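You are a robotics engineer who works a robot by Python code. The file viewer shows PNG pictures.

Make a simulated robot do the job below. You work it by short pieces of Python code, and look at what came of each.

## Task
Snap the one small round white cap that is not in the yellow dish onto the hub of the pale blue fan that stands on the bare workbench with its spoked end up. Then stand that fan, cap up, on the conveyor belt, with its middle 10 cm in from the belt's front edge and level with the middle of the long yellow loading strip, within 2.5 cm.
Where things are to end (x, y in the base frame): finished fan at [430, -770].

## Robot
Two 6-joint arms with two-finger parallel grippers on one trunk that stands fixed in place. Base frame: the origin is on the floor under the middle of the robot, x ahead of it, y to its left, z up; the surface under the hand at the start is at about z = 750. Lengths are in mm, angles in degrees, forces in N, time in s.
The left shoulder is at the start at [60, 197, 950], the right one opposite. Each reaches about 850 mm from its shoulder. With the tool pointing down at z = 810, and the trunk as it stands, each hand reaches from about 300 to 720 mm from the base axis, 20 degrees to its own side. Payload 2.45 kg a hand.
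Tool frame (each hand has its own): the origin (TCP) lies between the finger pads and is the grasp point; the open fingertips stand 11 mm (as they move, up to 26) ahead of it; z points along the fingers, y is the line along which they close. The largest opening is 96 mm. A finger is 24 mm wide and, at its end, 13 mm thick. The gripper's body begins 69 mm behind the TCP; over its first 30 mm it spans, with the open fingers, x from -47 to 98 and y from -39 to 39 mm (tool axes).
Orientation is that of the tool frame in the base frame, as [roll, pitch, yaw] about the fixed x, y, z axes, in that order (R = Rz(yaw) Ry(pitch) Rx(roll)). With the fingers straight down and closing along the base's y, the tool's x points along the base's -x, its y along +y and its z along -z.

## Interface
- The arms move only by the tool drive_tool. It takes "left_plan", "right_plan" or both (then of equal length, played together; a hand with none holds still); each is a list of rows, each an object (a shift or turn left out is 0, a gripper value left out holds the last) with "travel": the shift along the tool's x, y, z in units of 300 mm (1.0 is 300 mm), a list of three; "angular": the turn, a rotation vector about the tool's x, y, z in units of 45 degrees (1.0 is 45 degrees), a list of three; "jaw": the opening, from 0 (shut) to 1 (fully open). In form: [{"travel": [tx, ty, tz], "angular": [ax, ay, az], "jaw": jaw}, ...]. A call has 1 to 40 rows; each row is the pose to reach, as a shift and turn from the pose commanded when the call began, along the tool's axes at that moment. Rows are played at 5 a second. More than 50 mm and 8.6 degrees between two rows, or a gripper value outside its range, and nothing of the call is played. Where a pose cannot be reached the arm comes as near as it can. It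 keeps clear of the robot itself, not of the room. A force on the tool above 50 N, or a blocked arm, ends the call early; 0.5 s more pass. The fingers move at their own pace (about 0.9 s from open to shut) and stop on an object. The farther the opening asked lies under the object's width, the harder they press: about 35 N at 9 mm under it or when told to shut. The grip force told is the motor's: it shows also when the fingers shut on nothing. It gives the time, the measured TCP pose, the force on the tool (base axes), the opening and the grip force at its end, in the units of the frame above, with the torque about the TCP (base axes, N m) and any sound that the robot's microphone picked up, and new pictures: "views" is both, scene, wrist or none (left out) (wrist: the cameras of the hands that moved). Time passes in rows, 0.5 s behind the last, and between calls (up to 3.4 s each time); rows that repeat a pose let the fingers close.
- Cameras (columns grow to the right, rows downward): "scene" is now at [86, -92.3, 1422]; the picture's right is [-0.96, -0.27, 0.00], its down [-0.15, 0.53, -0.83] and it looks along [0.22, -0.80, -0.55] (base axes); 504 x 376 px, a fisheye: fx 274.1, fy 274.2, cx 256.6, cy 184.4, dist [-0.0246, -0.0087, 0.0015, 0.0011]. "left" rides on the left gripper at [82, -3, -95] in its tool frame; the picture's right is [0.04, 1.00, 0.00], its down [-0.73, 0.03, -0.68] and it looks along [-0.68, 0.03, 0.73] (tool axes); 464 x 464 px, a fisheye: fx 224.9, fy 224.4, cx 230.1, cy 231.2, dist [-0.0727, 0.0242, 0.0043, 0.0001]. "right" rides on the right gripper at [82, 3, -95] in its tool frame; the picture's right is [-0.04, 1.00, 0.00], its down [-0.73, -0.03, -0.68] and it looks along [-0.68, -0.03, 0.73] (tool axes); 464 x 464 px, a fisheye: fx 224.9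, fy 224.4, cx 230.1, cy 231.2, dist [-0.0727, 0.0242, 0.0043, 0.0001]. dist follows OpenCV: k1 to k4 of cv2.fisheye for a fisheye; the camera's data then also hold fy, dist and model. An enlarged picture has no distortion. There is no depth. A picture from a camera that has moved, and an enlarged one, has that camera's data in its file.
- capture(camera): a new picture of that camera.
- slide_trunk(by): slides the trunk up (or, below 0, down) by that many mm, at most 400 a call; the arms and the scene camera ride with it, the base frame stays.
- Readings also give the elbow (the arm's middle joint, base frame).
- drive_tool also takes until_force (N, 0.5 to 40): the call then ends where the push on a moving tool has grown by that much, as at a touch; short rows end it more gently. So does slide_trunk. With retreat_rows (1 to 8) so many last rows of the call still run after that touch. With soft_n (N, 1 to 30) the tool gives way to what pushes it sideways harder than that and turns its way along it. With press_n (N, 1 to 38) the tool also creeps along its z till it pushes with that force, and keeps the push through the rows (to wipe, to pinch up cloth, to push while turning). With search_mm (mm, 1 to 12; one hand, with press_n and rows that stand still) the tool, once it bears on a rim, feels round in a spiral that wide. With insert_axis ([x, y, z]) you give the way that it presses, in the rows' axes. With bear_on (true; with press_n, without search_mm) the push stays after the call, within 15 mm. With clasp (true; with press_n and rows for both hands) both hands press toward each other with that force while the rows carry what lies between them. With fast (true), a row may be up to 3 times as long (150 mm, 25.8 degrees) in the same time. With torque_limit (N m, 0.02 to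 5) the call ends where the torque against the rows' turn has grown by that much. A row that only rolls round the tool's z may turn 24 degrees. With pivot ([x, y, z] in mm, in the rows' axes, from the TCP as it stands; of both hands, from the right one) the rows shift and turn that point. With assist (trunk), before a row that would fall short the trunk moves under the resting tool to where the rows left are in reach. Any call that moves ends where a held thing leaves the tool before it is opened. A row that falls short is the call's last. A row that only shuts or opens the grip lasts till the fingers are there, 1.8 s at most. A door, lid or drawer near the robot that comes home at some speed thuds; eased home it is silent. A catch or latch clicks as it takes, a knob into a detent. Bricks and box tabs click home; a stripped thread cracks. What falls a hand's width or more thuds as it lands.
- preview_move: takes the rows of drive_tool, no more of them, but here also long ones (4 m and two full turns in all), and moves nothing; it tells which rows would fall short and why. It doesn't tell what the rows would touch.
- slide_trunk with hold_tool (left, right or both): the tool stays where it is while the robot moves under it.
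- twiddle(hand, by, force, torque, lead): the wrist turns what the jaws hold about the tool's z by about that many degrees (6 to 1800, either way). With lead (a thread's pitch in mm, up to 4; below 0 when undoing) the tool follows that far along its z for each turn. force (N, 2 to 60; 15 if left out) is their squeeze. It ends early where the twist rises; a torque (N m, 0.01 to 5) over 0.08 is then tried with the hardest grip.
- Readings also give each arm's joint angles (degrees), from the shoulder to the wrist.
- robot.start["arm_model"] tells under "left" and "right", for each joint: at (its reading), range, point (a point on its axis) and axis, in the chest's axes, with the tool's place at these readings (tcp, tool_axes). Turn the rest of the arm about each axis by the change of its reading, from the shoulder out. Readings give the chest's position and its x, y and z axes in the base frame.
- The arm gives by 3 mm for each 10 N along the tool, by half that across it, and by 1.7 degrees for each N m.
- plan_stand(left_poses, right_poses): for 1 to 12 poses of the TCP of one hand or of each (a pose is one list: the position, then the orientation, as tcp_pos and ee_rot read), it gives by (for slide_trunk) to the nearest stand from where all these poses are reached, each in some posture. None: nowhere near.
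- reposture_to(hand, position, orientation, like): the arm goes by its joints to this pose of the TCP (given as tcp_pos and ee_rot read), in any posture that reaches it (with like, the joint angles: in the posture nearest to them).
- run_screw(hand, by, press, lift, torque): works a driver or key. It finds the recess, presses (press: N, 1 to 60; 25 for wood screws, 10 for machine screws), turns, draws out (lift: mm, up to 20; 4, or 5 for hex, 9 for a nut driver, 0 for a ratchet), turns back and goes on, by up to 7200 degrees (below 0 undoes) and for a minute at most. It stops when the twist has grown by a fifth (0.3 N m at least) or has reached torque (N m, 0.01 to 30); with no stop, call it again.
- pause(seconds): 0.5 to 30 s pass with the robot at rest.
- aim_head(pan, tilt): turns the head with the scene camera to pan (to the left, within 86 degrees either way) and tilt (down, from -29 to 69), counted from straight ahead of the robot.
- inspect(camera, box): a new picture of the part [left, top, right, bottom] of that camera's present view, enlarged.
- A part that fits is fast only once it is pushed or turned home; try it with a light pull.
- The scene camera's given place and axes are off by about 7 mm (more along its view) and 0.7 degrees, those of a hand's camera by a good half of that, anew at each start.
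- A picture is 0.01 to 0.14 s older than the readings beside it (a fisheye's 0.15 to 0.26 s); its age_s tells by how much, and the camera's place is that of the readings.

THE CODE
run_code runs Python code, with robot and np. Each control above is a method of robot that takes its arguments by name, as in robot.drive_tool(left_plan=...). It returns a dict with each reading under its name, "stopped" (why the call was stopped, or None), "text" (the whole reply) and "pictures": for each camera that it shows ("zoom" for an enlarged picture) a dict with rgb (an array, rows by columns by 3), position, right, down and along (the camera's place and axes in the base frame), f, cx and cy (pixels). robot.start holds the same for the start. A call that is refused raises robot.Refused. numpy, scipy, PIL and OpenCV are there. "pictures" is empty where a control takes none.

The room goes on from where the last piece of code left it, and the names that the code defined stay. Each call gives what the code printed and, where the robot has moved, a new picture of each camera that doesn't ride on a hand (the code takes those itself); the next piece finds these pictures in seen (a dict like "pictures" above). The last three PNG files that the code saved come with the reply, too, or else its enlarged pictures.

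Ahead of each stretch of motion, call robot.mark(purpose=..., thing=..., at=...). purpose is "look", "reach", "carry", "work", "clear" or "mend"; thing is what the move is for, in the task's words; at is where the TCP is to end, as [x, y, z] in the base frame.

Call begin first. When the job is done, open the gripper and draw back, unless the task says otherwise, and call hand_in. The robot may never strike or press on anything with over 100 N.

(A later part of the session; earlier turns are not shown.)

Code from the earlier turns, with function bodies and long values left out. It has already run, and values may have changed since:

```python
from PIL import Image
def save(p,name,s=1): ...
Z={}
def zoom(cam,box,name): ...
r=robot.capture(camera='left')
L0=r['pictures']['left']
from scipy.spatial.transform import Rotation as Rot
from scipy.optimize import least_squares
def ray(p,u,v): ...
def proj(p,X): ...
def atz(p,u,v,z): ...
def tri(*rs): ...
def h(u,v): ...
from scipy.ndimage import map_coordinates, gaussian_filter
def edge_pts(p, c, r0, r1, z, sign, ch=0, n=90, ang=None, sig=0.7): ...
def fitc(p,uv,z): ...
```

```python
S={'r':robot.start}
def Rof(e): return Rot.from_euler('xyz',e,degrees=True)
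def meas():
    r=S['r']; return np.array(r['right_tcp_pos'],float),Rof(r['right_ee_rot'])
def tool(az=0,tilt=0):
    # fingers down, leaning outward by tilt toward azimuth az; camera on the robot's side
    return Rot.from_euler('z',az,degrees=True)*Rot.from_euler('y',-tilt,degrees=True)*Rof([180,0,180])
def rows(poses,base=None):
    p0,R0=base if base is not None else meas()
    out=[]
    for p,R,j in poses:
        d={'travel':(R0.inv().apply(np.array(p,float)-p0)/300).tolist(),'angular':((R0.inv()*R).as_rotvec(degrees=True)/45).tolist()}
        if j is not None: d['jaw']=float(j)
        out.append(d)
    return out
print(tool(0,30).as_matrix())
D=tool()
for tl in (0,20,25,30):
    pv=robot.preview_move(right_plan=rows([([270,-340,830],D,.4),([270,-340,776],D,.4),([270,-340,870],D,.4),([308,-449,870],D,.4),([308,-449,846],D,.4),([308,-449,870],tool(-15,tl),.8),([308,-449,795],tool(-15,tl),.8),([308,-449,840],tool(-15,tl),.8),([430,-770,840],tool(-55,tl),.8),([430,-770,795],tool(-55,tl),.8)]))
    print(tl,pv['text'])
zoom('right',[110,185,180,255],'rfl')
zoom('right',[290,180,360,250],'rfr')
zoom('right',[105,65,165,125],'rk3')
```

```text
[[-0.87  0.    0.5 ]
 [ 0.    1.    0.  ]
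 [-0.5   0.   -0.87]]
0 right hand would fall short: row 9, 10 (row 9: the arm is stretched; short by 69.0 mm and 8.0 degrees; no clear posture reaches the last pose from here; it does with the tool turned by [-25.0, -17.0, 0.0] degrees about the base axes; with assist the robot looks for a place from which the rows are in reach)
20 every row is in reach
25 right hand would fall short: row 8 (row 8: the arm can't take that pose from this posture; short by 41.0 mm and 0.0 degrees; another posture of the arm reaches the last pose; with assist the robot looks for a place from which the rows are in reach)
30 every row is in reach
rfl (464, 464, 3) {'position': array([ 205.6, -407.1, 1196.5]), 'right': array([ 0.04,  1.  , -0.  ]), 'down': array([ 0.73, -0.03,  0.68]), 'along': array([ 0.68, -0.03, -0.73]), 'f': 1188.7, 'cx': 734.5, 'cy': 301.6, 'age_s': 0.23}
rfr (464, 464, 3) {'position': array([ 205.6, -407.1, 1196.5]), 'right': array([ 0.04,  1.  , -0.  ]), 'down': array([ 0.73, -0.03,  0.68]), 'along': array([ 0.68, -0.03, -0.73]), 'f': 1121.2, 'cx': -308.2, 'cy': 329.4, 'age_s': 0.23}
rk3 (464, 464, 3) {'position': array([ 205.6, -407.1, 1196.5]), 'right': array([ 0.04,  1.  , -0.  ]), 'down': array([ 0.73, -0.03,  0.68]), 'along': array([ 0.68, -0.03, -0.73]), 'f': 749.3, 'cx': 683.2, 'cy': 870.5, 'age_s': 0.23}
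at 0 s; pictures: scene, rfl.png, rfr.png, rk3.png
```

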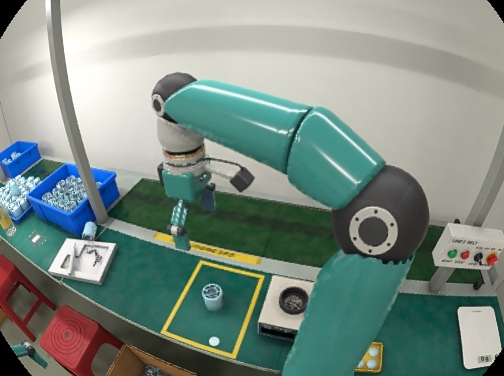

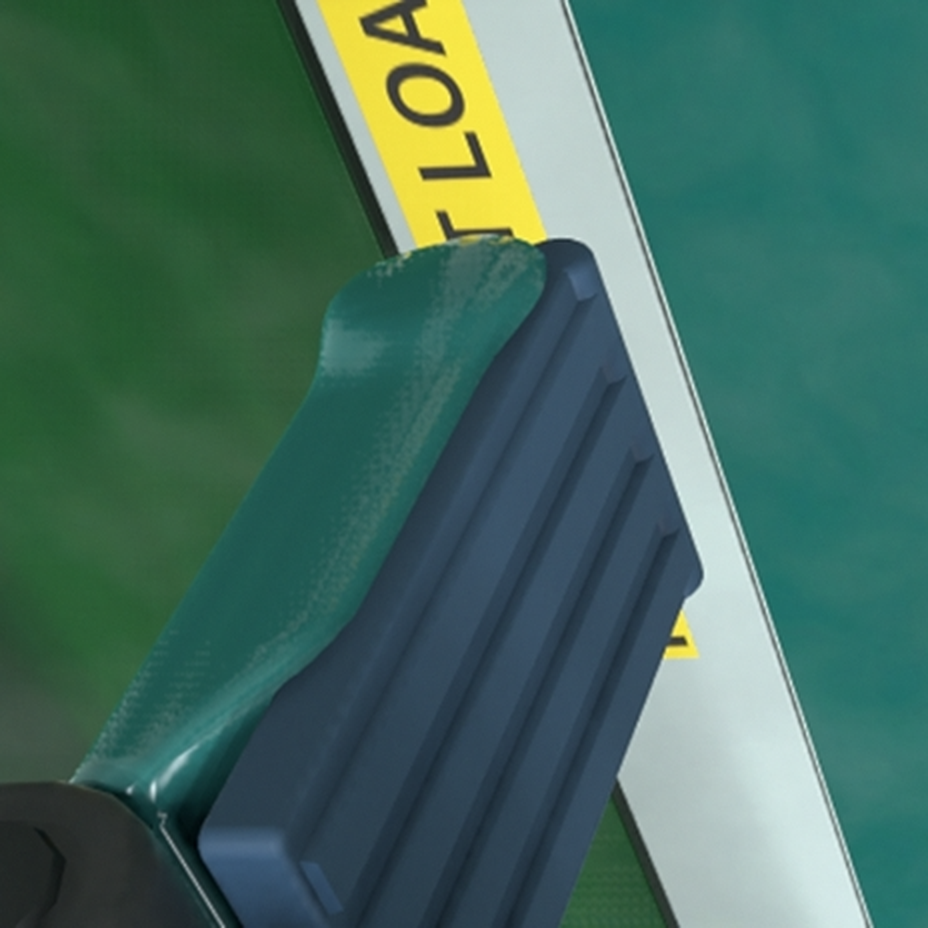

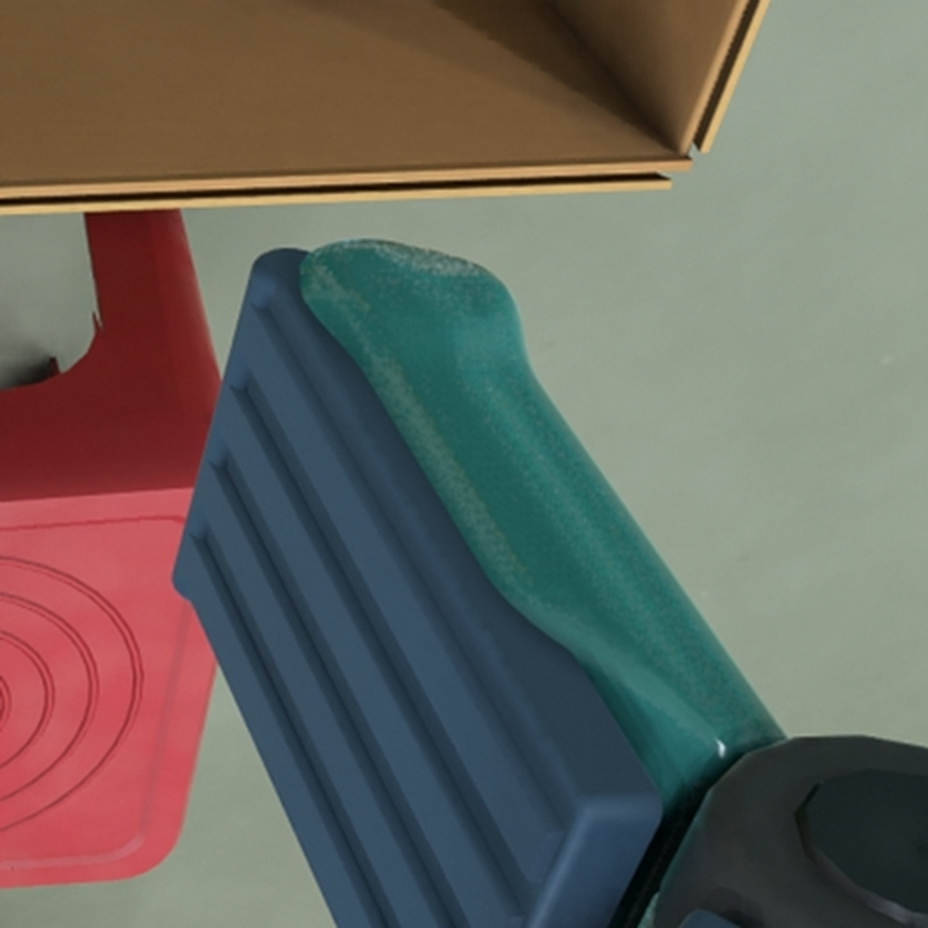

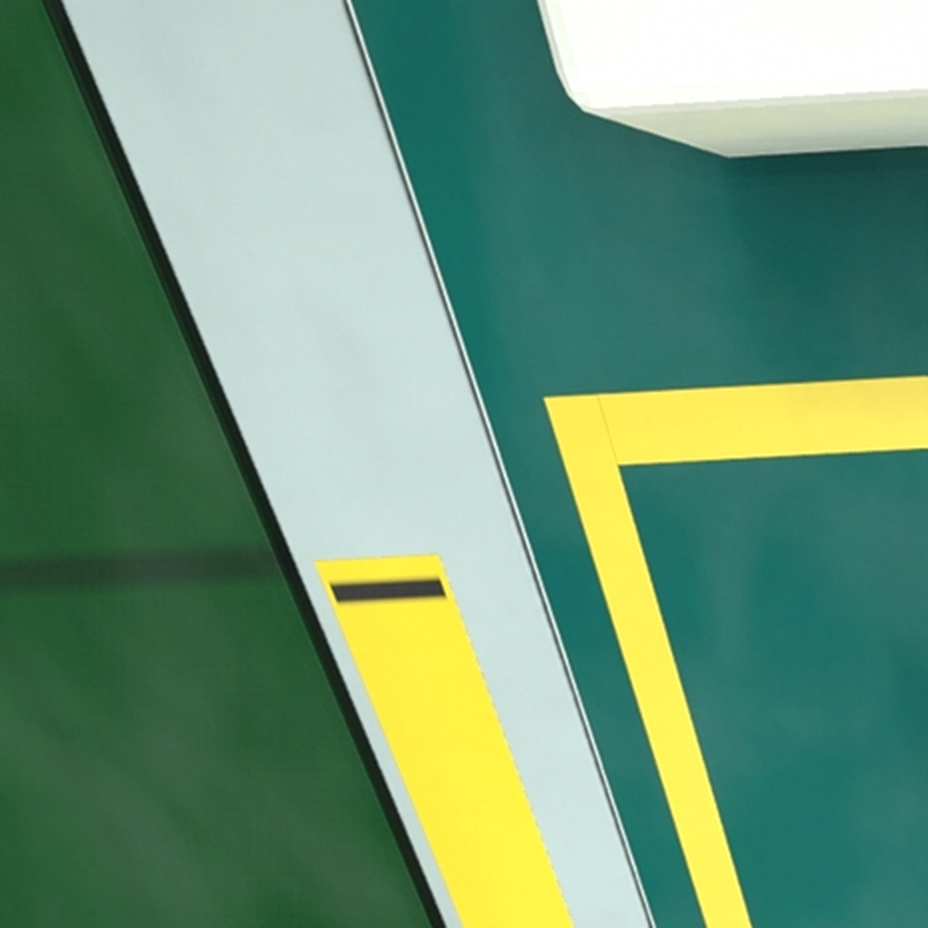

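```python
p0,R0=meas()
POSE={k:(p0.copy(),R0) for k in ['rf','rc','rk','rk2','rk3','rfl','rfr']}
def ray_tool(nm,u,v):
    o,d=ray(Z[nm],u,v); p,R=POSE[nm]; return R.inv().apply(o-p),R.inv().apply(d)
def aty(nm,uv,y):
    o,d=ray_tool(nm,*h(*uv)); return o+d*(y-o[1])/d[1]
for uv in [(597,262),(596,294),(625,379),(653,457),(678,530),(703,578)]: print('L',aty('rfl',uv,-47.85))
for uv in [(254,268),(228,393),(211,466),(191,538),(173,582)]: print('R',aty('rfr',uv,47.85))

from scipy.spatial.transform import Slerp
from scipy.interpolate import PchipInterpolator
def path(way,start=None,step=32,astep=6.5,jaw0=None,minrows=2):
    # way: list of (pos,R,jaw); smooth path through them, eased at both ends
    p0,R0=start if start is not None else meas()
    j0=jaw0 if jaw0 is not None else S.get('jaw',1.0)
    P=np.array([p0]+[np.array(w[0],float) for w in way]); Rs=Rot.concatenate([R0]+[w[1] for w in way])
    J=[j0]
    for w in way: J.append(J[-1] if w[2] is None else w[2])
    seg=[max(np.linalg.norm(P[i+1]-P[i])/step,np.degrees((Rs[i].inv()*Rs[i+1]).magnitude())/astep,1e-3) for i in range(len(way))]
    s=np.r_[0,np.cumsum(seg)]
    n=max(minrows,int(np.ceil(s[-1]*1.15)))
    t=np.arange(1,n+1)/n
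    e=(0.5*t+0.5*(3*t**2-2*t**3))*s[-1]; e=np.minimum(e,s[-1])
    pi=PchipInterpolator(s,P) if len(way)>1 else (lambda x: P[0]+(P[1]-P[0])*x/s[-1])
    rv=np.array([(R0.inv()*Rs[i]).as_rotvec() for i in range(len(P))])
    ri=PchipInterpolator(s,rv) if len(way)>1 else (lambda x: rv[1]*x/s[-1])
    return [(pi(x),R0*Rot.from_rotvec(ri(x)),float(np.interp(x,s,J))) for x in e]
def show(r):
    print({k:r[k] for k in ['stopped','t','right_tcp_pos','right_ee_rot','right_ft_force','right_wrist_torque','right_gripper_width','right_grasp_force','right_joint angles','chest position'] if k in r})
    ex=[l for l in r['text'].split('\n') if not any(l.startswith(k) for k in ['left_','right_','t:','chest','head','trunk travel'])]
    print(ex)
def go(poses,base=None,**kw):
    r=robot.drive_tool(right_plan=rows(poses,base),**kw); S['r']=r
    js=[j for _,_,j in poses if j is not None]
    if js: S['jaw']=js[-1]
    S['cmd']=(np.array(poses[-1][0],float),poses[-1][1]) if not r['stopped'] and 'press_n' not in kw else None
    show(r); return r
def zr(box,name):
    z=robot.inspect(camera='right',box=[int(round(b)) for b in box])['pictures']['zoom']; Z[name]=z; POSE[name]=meas(); save(z,name+'.png',2); return z
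def cap_r(name):
    p=robot.capture(camera='right')['pictures']['right']; Z[name]=p; POSE[name]=meas(); save(p,name+'.png',2); return p
robot.mark(purpose='reach',thing='white cap',at=[269,-340,815])
r=go(path([([269,-340,815],D,0.39)]))
p=cap_r('w1')
print(proj(p,[[269,-340,753],[308,-449,822]]))
```

```text
L [  5.53 -47.85  18.68]
L [  4.35 -47.85  17.2 ]
L [ -1.64 -47.85  17.08]
L [ -7.61 -47.85  17.13]
L [-13.38 -47.85  17.03]
L [-18.4  -47.85  18.11]
R [15.37 47.85  5.09]
R [ 7.99 47.85  4.23]
R [ 3.24 47.85  3.93]
R [-2.04 47.85  4.03]
R [-6.09 47.85  4.88]
{'stopped': None, 't': 3.3, 'right_tcp_pos': [270.0, -339.9, 815.6], 'right_ee_rot': [179.6, 0.2, -179.9], 'right_ft_force': [-0.1, 0.8, 0.8], 'right_wrist_torque': [0.01, 0.03, 0.01], 'right_gripper_width': 37.7, 'right_grasp_force': 0.0, 'right_joint angles': [26.5, -1.0, 0.0, 142.8, -33.1, 33.3, 0.6], 'chest position': [-0.0, 0.4, 947.9]}
["right joints allow a turn about the tool's z of: [170.0, -170.0]"]
[[227.19 169.88]
 [ 93.15 270.27]]
at 3 s; pictures: scene, w1.png
```

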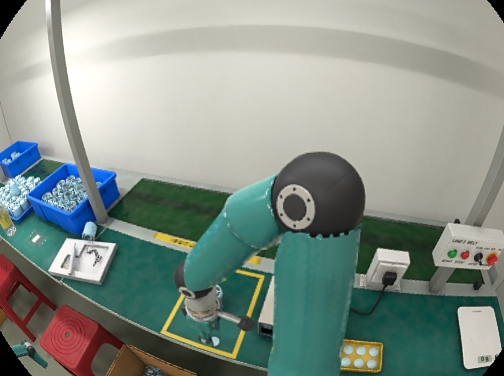

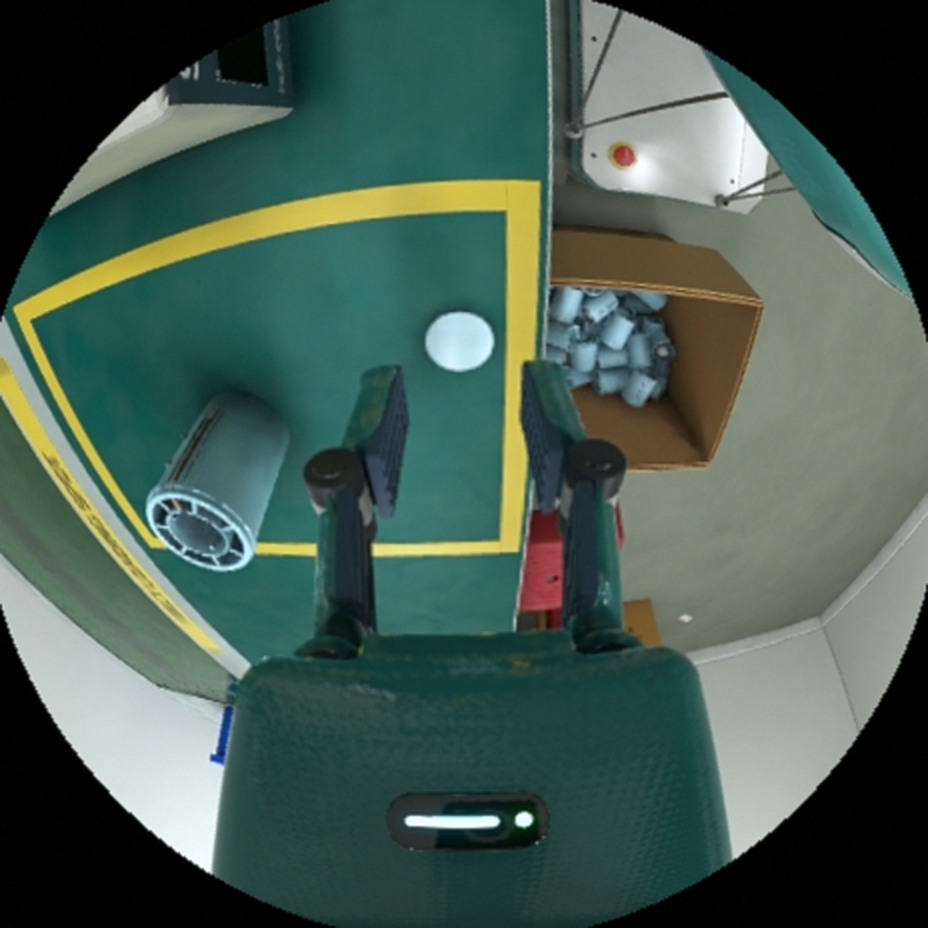

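```python
zr([175,140,285,250],'w1c')
zr([62,222,138,298],'w1f')
zr([235,75,285,125],'w1k')
None
```

```text
at 3 s; pictures: w1c.png, w1f.png, w1k.png
```

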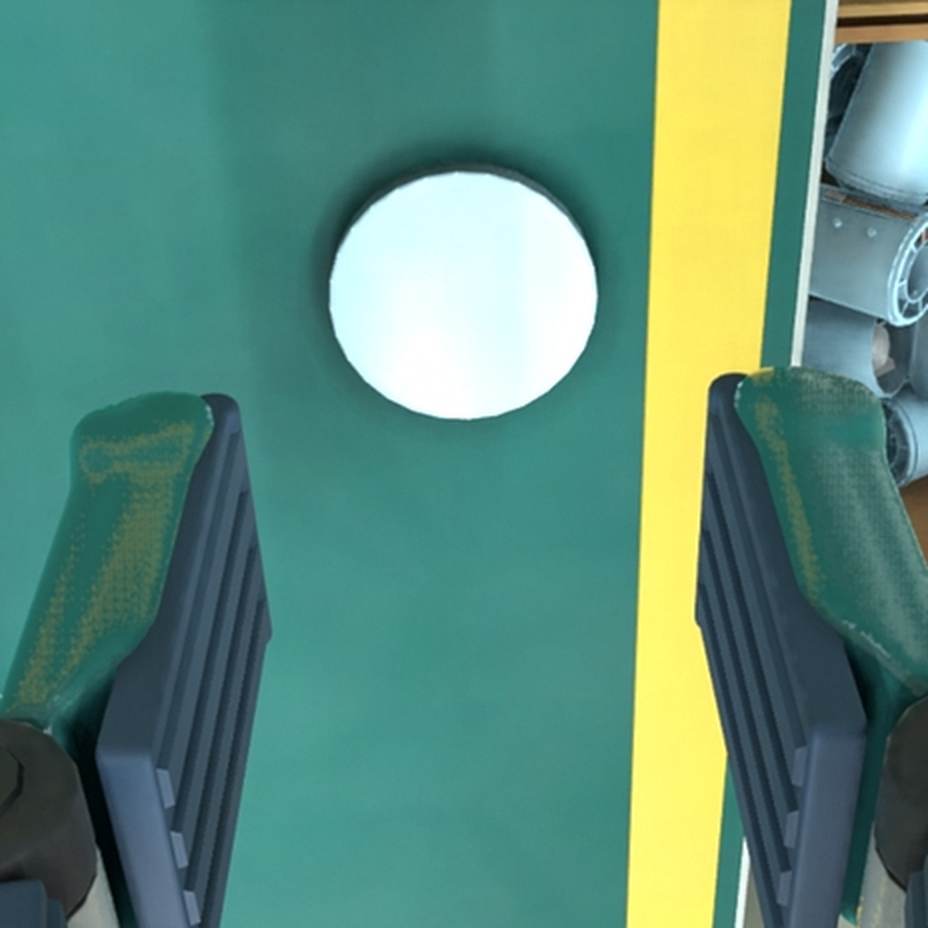

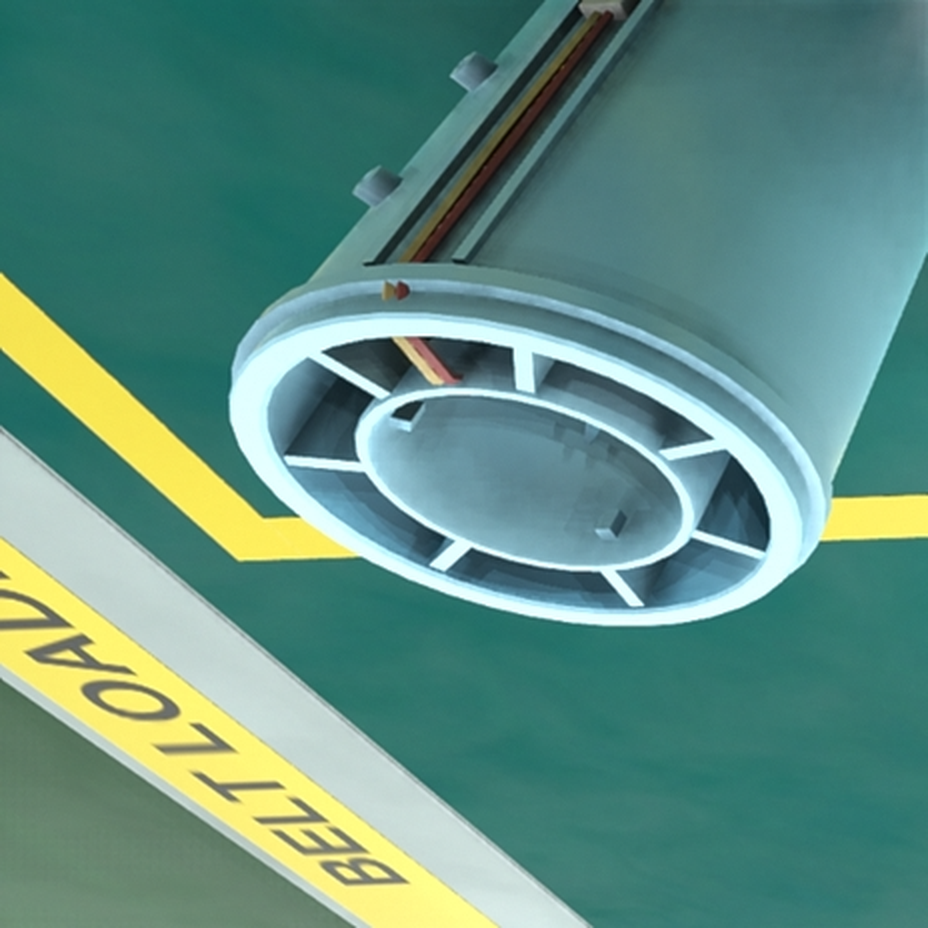

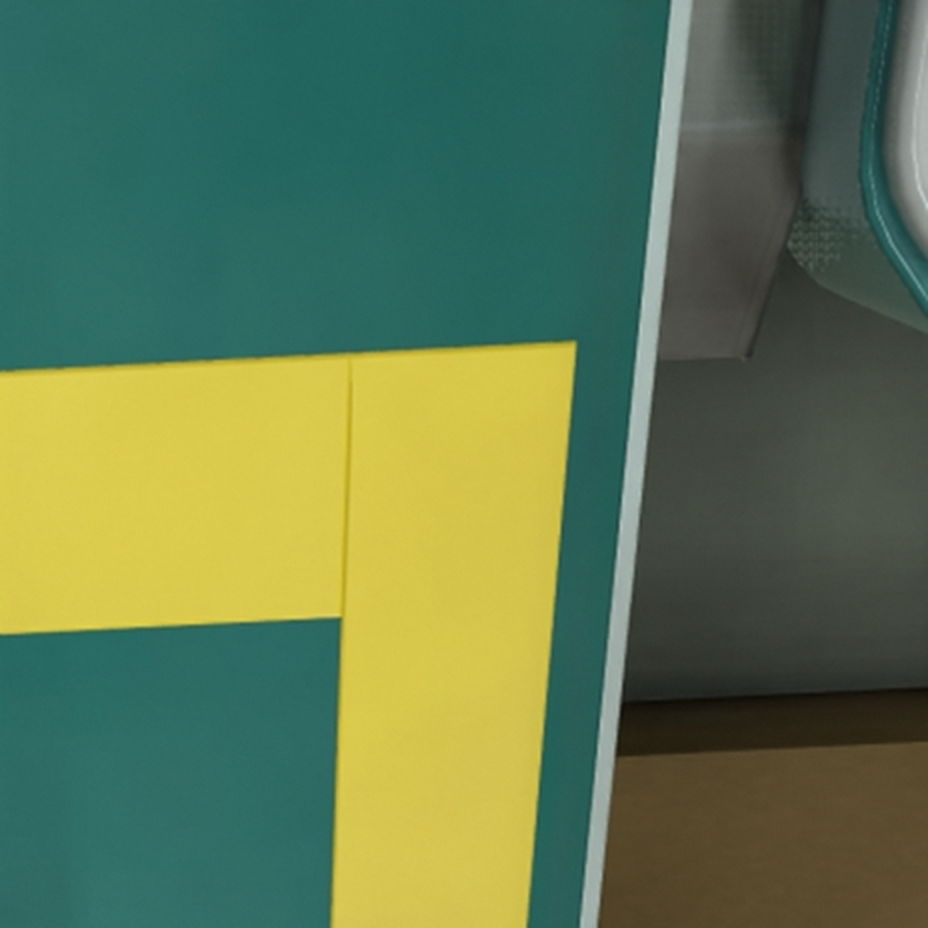

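```python
zr([170,175,225,230],'w1l')
zr([240,172,295,227],'w1r')
zr([232,250,282,300],'w1k2')
None
```

```text
at 3 s; pictures: w1l.png, w1r.png, w1k2.png
```

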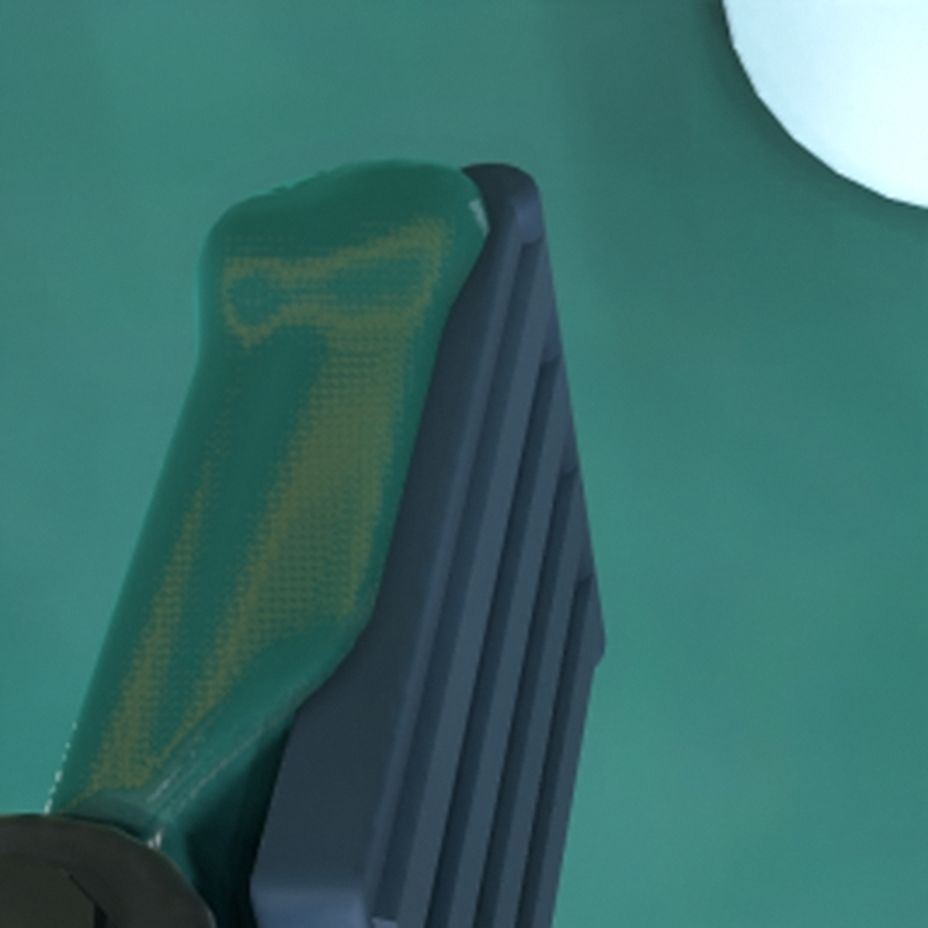

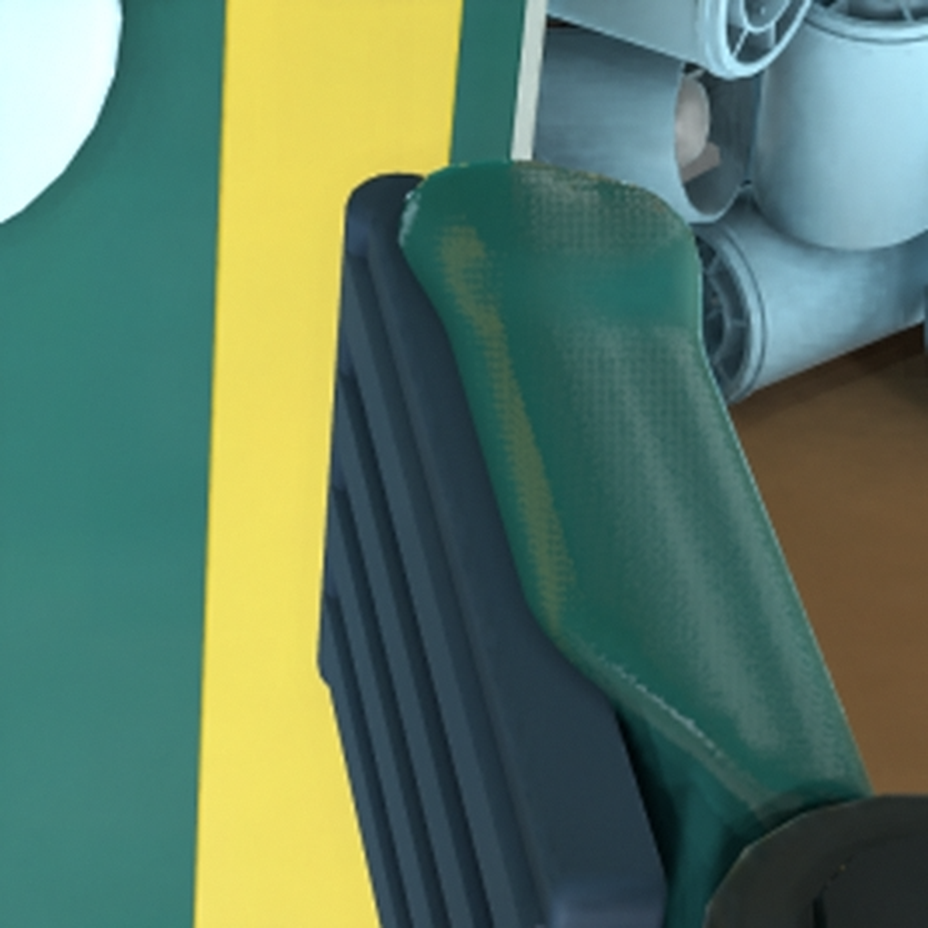

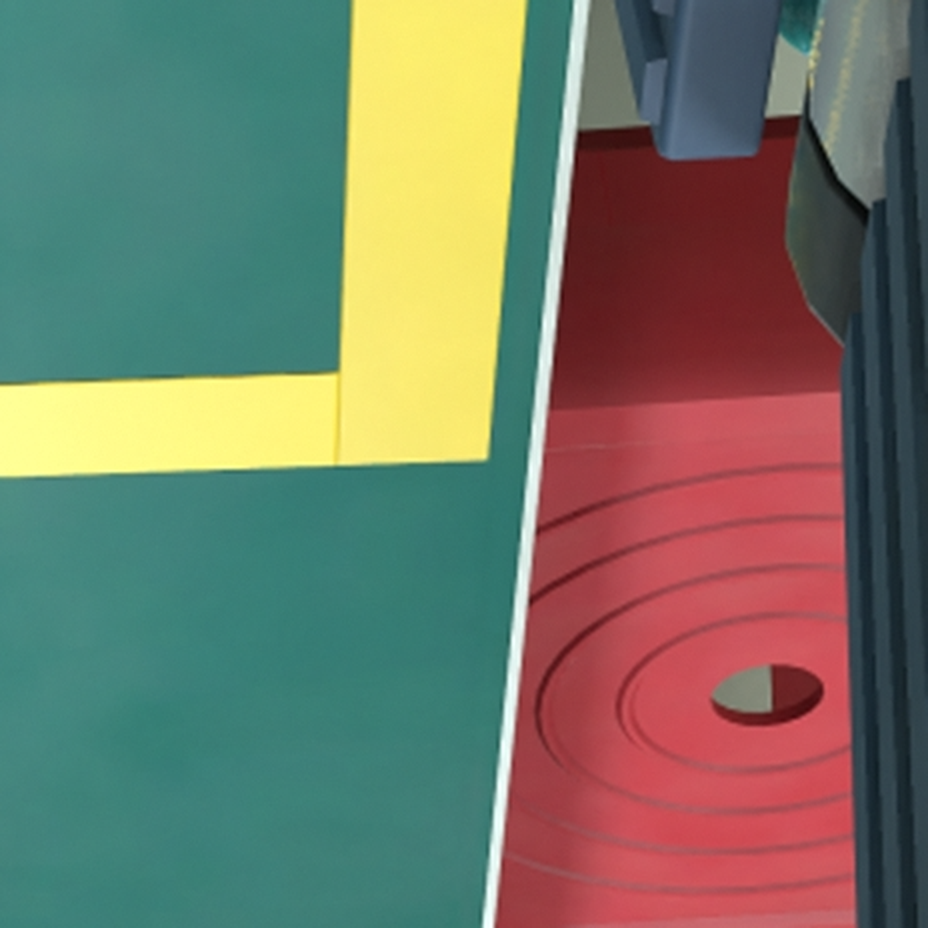

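```python
def mount(nm):
    p,R=POSE[nm]; z=Z[nm]
    return R.inv().apply(z['position']-p), R.inv().as_matrix()@np.c_[z['right'],z['down'],z['along']]
np.set_printoptions(precision=4,suppress=True)
for nm in ['rf','w1']: print(mount(nm))
np.set_printoptions(precision=2,suppress=True)
t0,M0=mount('rf'); U,_,Vt=np.linalg.svd((M0+mount('w1')[1])/2); M0=U@Vt; t0=(t0+mount('w1')[0])/2
def cam(nm,q,frame='base',dp=None):
    z=dict(Z[nm]); M=Rot.from_rotvec(np.radians(q[3:6])).as_matrix()@M0; t=np.array(q[:3])
    if frame=='base':
        p,R=POSE[nm]
        if dp is not None: p=p+dp[:3]; R=Rot.from_rotvec(np.radians(dp[3:]))*R
        M=R.as_matrix()@M; t=p+R.apply(t)
    z['position']=t; z['right'],z['down'],z['along']=M.T
    return z
# fingers: groove ends (index 0..3), two openings
F=[('rfl',-1,0,[(596,294),(625,379),(653,457),(678,530)]),('rfr',1,0,[None,(228,393),(211,466),(191,538)]),
   ('w1l',-1,1,[(542,240),(563,359),(581,470),(596,574)]),('w1r',1,1,[(346,255),(337,373),(331,487),(325,594)])]
W=[95.7,37.7]
T=[('rk',0,(533,402)),('w1k',0,(576,342)),('rk',1,(435,523)),('w1k',1,(342,616)),('rk2',2,(438,559)),('w1f',2,(239,561)),('rk2',3,(486,492)),('w1f',3,(262,518))]
q0=np.r_[82,3,-95,0,0,0]
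E={}
for nm,uv in [('rc',(453,493)),('w1c',(463,294))]:
    cz=cam(nm,q0); c=atz(cz,*h(*uv),753); E[nm]=edge_pts(cz,c,10,17,753,-1); print(nm,fitc(cz,E[nm],753))
for nm,uv in [('rf',(496,558)),('w1f',(526,478))]:
    cz=cam(nm,q0); c=atz(cz,*h(*uv),818); E[nm]=edge_pts(cz,c,12,15,818,1); print(nm,fitc(cz,E[nm],818))
def res(x):
    q=x[:6]; zf=x[6:8]; g=x[8]; dw=x[9]; zt=x[10]; C=x[11:19].reshape(4,2); cp=x[19:23]; hb=x[23:27]; dp=x[27:33]
    out=[]
    for nm,s,k,uvs in F:
        cz=cam(nm,q,'tool')
        for i,uv in enumerate(uvs):
            if uv is None: continue
            X=[(1.5-i)*g,s*(W[k]+dw)/2,zf[k]]
            out+=list((proj(cz,X)[0]-h(*uv))/1.2)
    dd=lambda nm: dp if nm.startswith('r') else None
    for nm,i,uv in T: out+=list((proj(cam(nm,q,dp=dd(nm)),[*C[i],zt])[0]-h(*uv))/0.7)
    for nm,c in [('rc',cp),('w1c',cp),('rf',hb),('w1f',hb)]:
        cz=cam(nm,q,dp=dd(nm)); P=np.array([atz(cz,u,v,c[2]) for u,v in E[nm][::3]])
        out+=list((np.linalg.norm(P[:,:2]-c[:2],axis=1)-c[3])/0.2)
    out+=list((q[:3]-q0[:3])/2)+list(q[3:]/0.4)+[dw/0.5,(zf[0]-10.3)/1]+list(dp[:3]/0.3)+list(dp[3:]/0.1)
    return np.array(out)
x0=np.r_[q0,10,25,5.3,0,750,203,-309,215,-321,410,-590,400,-580,270,-340,753,13.4,308,-449,820,13.5,np.zeros(6)]
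s=least_squares(res,x0,loss='soft_l1'); x=s.x; Q=x[:6]
sd=np.sqrt(np.diag(np.linalg.inv(s.jac.T@s.jac)))
print('q',Q,sd[:6]); print('zf',x[6:8],'g',x[8],'dw',x[9],'table',x[10],sd[10]); print(x[11:19]); print('cap',x[19:23],sd[19:23],'hub',x[23:27],sd[23:27],'dp',x[27:]); print(res(x)[:46])
```

```text
(array([ 81.6648,   5.0353, -94.3665]), array([[-0.0399, -0.7324, -0.6797],
       [ 0.9992, -0.03  , -0.0264],
       [-0.0011, -0.6802,  0.733 ]]))
(array([ 81.7603,   5.3077, -95.1512]), array([[-0.0426, -0.7326, -0.6794],
       [ 0.9991, -0.0307, -0.0296],
       [ 0.0008, -0.68  ,  0.7333]]))
rc (array([ 270.05, -343.04,   13.36]), np.float64(0.019615717849367442))
w1c (array([ 270.03, -340.01,   13.3 ]), np.float64(0.021449937076408077))
rf (array([ 309.62, -451.72,   13.7 ]), np.float64(0.026004928891833146))
w1f (array([ 308.84, -447.59,   13.69]), np.float64(0.04624519823243034))
q [ 80.88   0.9  -94.52  -0.48  -0.01  -0.21] [0.3  0.32 0.95 0.09 0.12 0.1 ]
zf [10.17 25.11] g 5.526027711179167 dw -0.5193929353356662 table 747.6906163199861 1.2241002239214696
[ 206.13 -309.79  218.13 -321.7   418.91 -590.14  406.78 -578.28]
cap [ 272.07 -340.47  750.89   13.45] [0.31 0.08 1.04 0.04] hub [ 312.25 -450.11  815.17   13.8 ] [0.35 0.16 0.97 0.03] dp [ 0.1   0.12  0.02  0.04 -0.12  0.07]
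[ 0.42  1.25  0.35  0.16  0.03  0.08  0.34  0.31  1.21 -1.45 -0.23 -0.19
  0.04 -0.25  1.29 -0.34 -0.37 -0.89 -1.16 -0.64 -1.03  0.18  0.04  0.14
  0.46  0.66 -0.2   0.25 -0.71  0.36  0.45  0.43 -0.16 -0.16  0.1   0.01
 -0.04 -0.    0.39  0.33 -0.39 -0.31  0.   -0.01 -0.    0.01]
at 3 s; pictures: none, as the robot has not moved
```

```python
robot.mark(purpose='reach',thing='white cap',at=[272,-340.5,775])
p0,R0=meas()
tx,ty=272.0,-340.5
ps=[]
for i,z in enumerate([811,806,801,796,791,786.5,783,780.5]+list(np.arange(779,770.9,-1.0))):
    f=min(1,(i+1)/4)
    ps.append(([p0[0]+(tx-p0[0])*f,p0[1]+(ty-p0[1])*f,z],Slerp([0,1],Rot.concatenate([R0,D]))(f),None))
r=go(ps,until_force=2.5)
zr([175,150,285,260],'w2c'); None
```

```text
{'stopped': "stopped in row 14 (right hand): the force on the tool changed by as much as was asked; the commanded pose now lies on the row's line, as far along as the tool got", 't': 6.7, 'right_tcp_pos': [272.5, -340.0, 775.5], 'right_ee_rot': [-179.8, 0.0, 180.0], 'right_ft_force': [0.7, -1.0, 2.9], 'right_wrist_torque': [0.04, -0.02, -0.04], 'right_gripper_width': 37.7, 'right_grasp_force': 0.1, 'right_joint angles': [28.9, 6.7, 0.0, 144.7, -45.0, 25.4, 11.6], 'chest position': [-0.0, 0.4, 947.9]}
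["right joints allow a turn about the tool's z of: [160.0, -180.0]", "stopped in row 14 (right hand): the force on the tool changed by as much as was asked; the commanded pose now lies on the row's line, as far along as the tool got"]
at 7 s; pictures: scene, w2c.png
```

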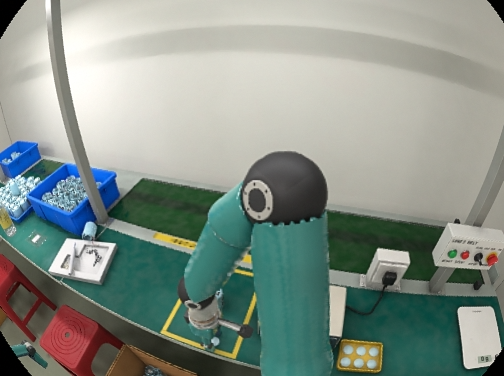

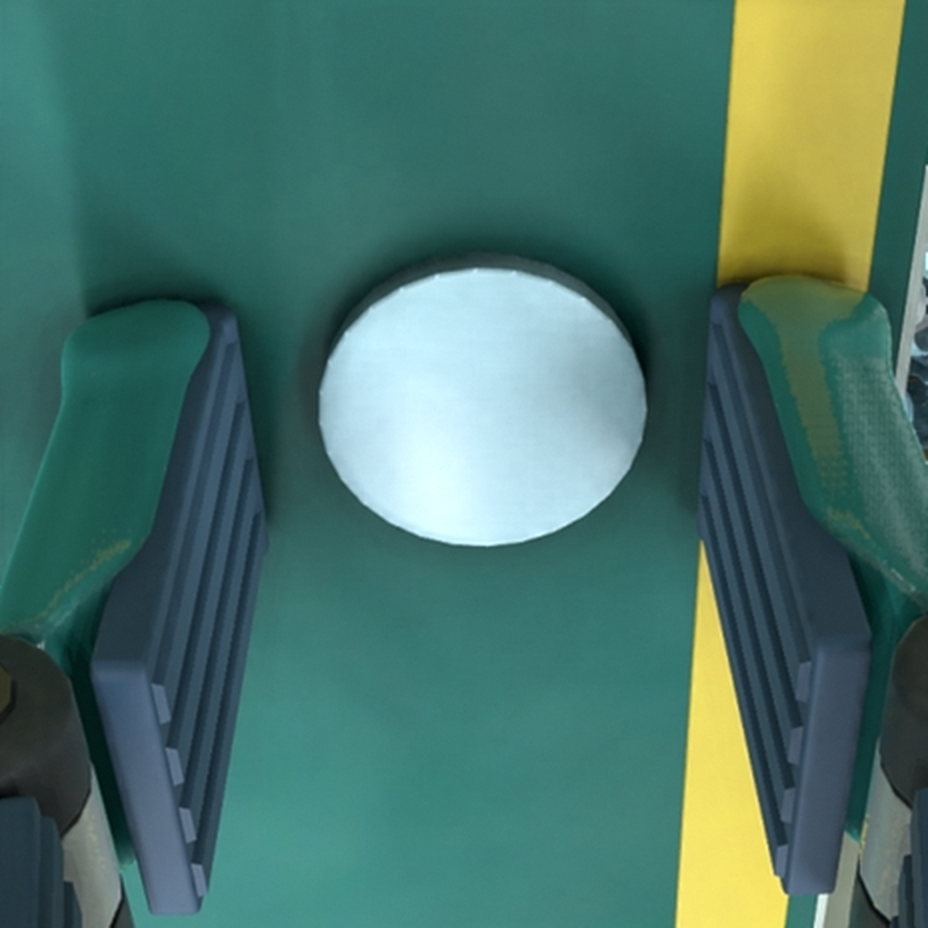

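```python
z=zr([205,170,265,230],'w2d')
cz=cam('w2d',Q,'tool')
for zz in (22,23,24,25):
    c=atz(cz,232,232,zz); e=edge_pts(cz,[0,0],11,16,zz,-1); print(zz,fitc(cz,e,zz))
im=z['rgb'].astype(float)
im2=np.clip(im*2.2-40,0,255).astype(np.uint8)
Image.fromarray(im2).resize((928,928),Image.LANCZOS).save('w2e.png')
print(im[60:110,225:235].mean(1)[:,1].round())
```

```text
22 (array([ 2.47,  0.34, 13.04]), np.float64(0.09295029618785211))
23 (array([ 1.91,  0.37, 13.1 ]), np.float64(0.02606306726719243))
24 (array([ 1.24,  0.36, 13.21]), np.float64(0.025167079239386325))
25 (array([ 0.57,  0.36, 13.32]), np.float64(0.027749086698317882))
[ 69.  73.  76.  80.  82.  84.  87.  88.  87.  90. 102. 128. 158. 177.
 188. 199. 209. 215. 216. 215. 215. 215. 214. 214. 214. 214. 214. 214.
 214. 216. 216. 219. 218. 218. 218. 217. 216. 217. 216. 216. 216. 215.
 215. 215. 214. 215. 214. 213. 214. 214.]
at 7 s; pictures: w2d.png, w2e.png
```

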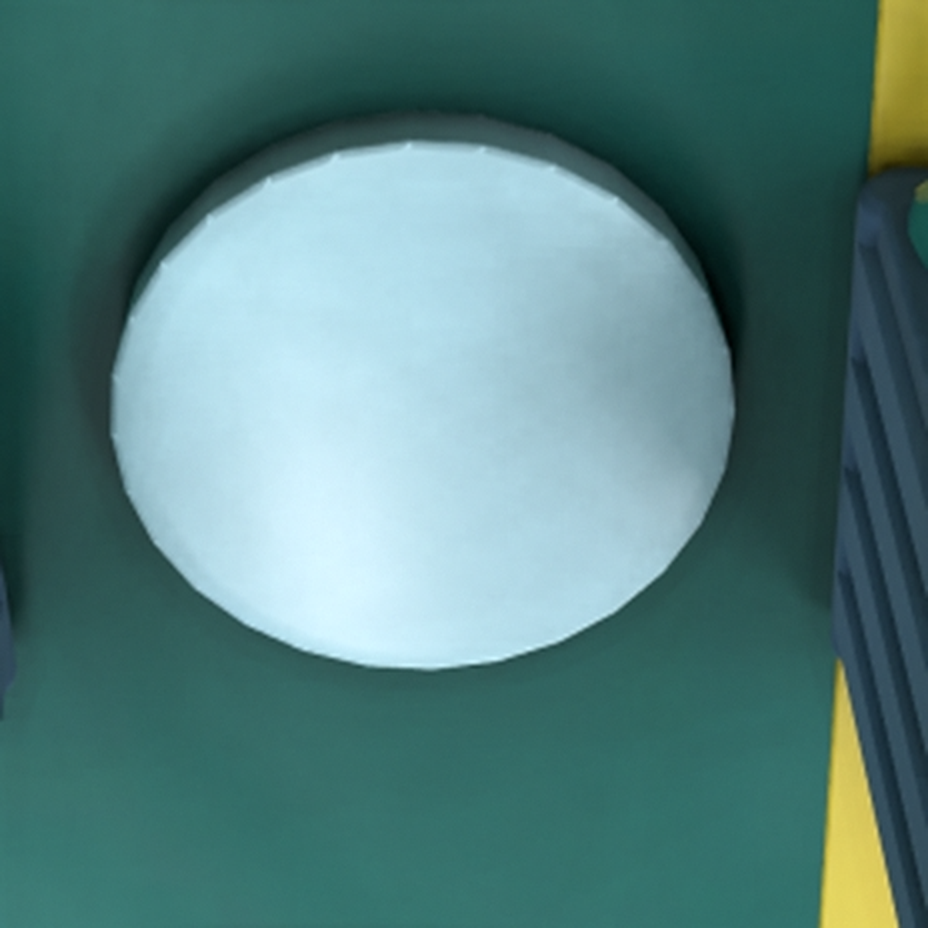

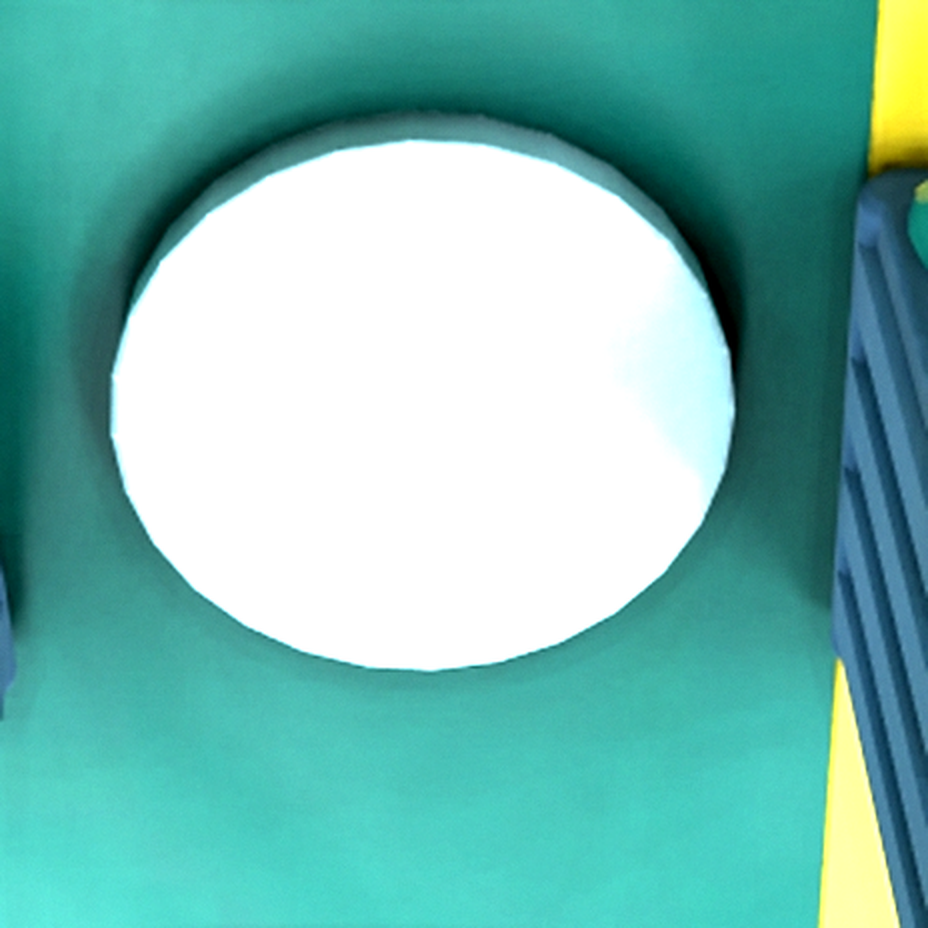

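```python
p0,R0=meas()
pp=p0+np.array([-0.8,0.2,1.1])
r=go([(pp,R0,0.33),(pp,R0,0.27),(pp,R0,0.225),(pp,R0,0.225)])
zr([190,155,280,245],'w3c'); None
```

```text
{'stopped': None, 't': 8.2, 'right_tcp_pos': [270.5, -339.3, 776.0], 'right_ee_rot': [-179.9, -0.1, 180.0], 'right_ft_force': [0.1, 0.1, 2.1], 'right_wrist_torque': [-0.03, 0.02, 0.0], 'right_gripper_width': 25.9, 'right_grasp_force': 12.1, 'right_joint angles': [28.8, 6.6, 0.0, 144.8, -44.7, 25.6, 11.5], 'chest position': [-0.1, 0.4, 947.9]}
["right joints allow a turn about the tool's z of: [160.0, -180.0]"]
at 8 s; pictures: scene, w3c.png
```

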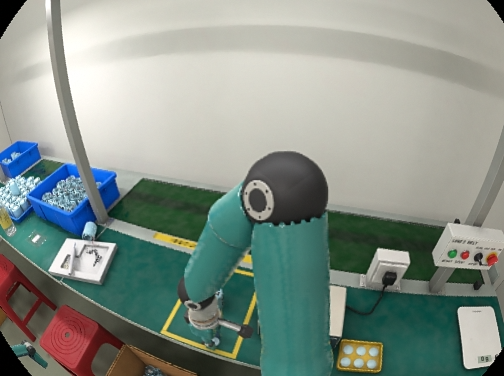

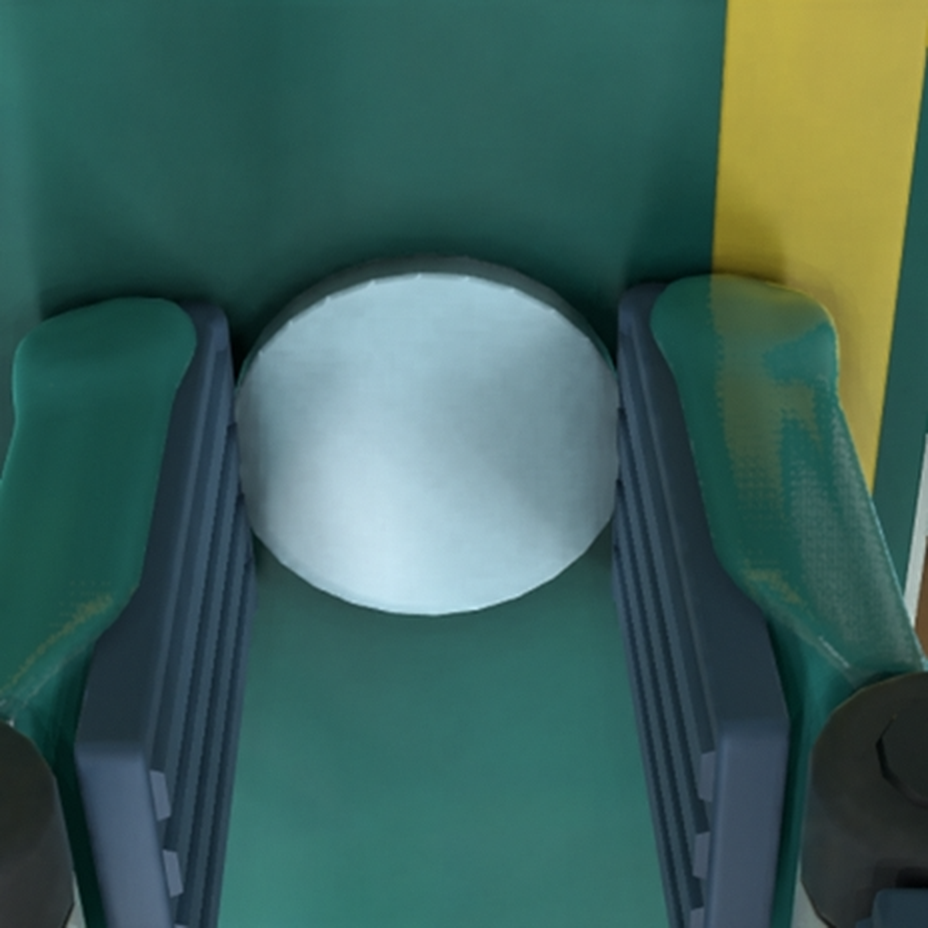

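```python
robot.mark(purpose='carry',thing='white cap',at=[311,-450,866])
ps=path([([271,-340,800],D,None),([277,-358,850],D,None),([296,-408,870],D,None),([311,-450,866],D,None)],step=22)
ps=[(p,R,None) for p,R,_ in ps]
r=go(ps)
zr([170,130,300,260],'w4c'); None
```

```text
{'stopped': None, 't': 10.7, 'right_tcp_pos': [311.5, -450.7, 868.1], 'right_ee_rot': [-179.9, -0.1, 180.0], 'right_ft_force': [-0.4, -0.3, -0.2], 'right_wrist_torque': [-0.01, -0.01, 0.03], 'right_gripper_width': 25.9, 'right_grasp_force': 12.7, 'right_joint angles': [36.9, 2.7, 0.0, 117.7, -21.4, 49.4, -24.3], 'chest position': [-0.1, 0.4, 947.9]}
["right joints allow a turn about the tool's z of: [190.0, -140.0]"]
at 11 s; pictures: scene, w4c.png
```

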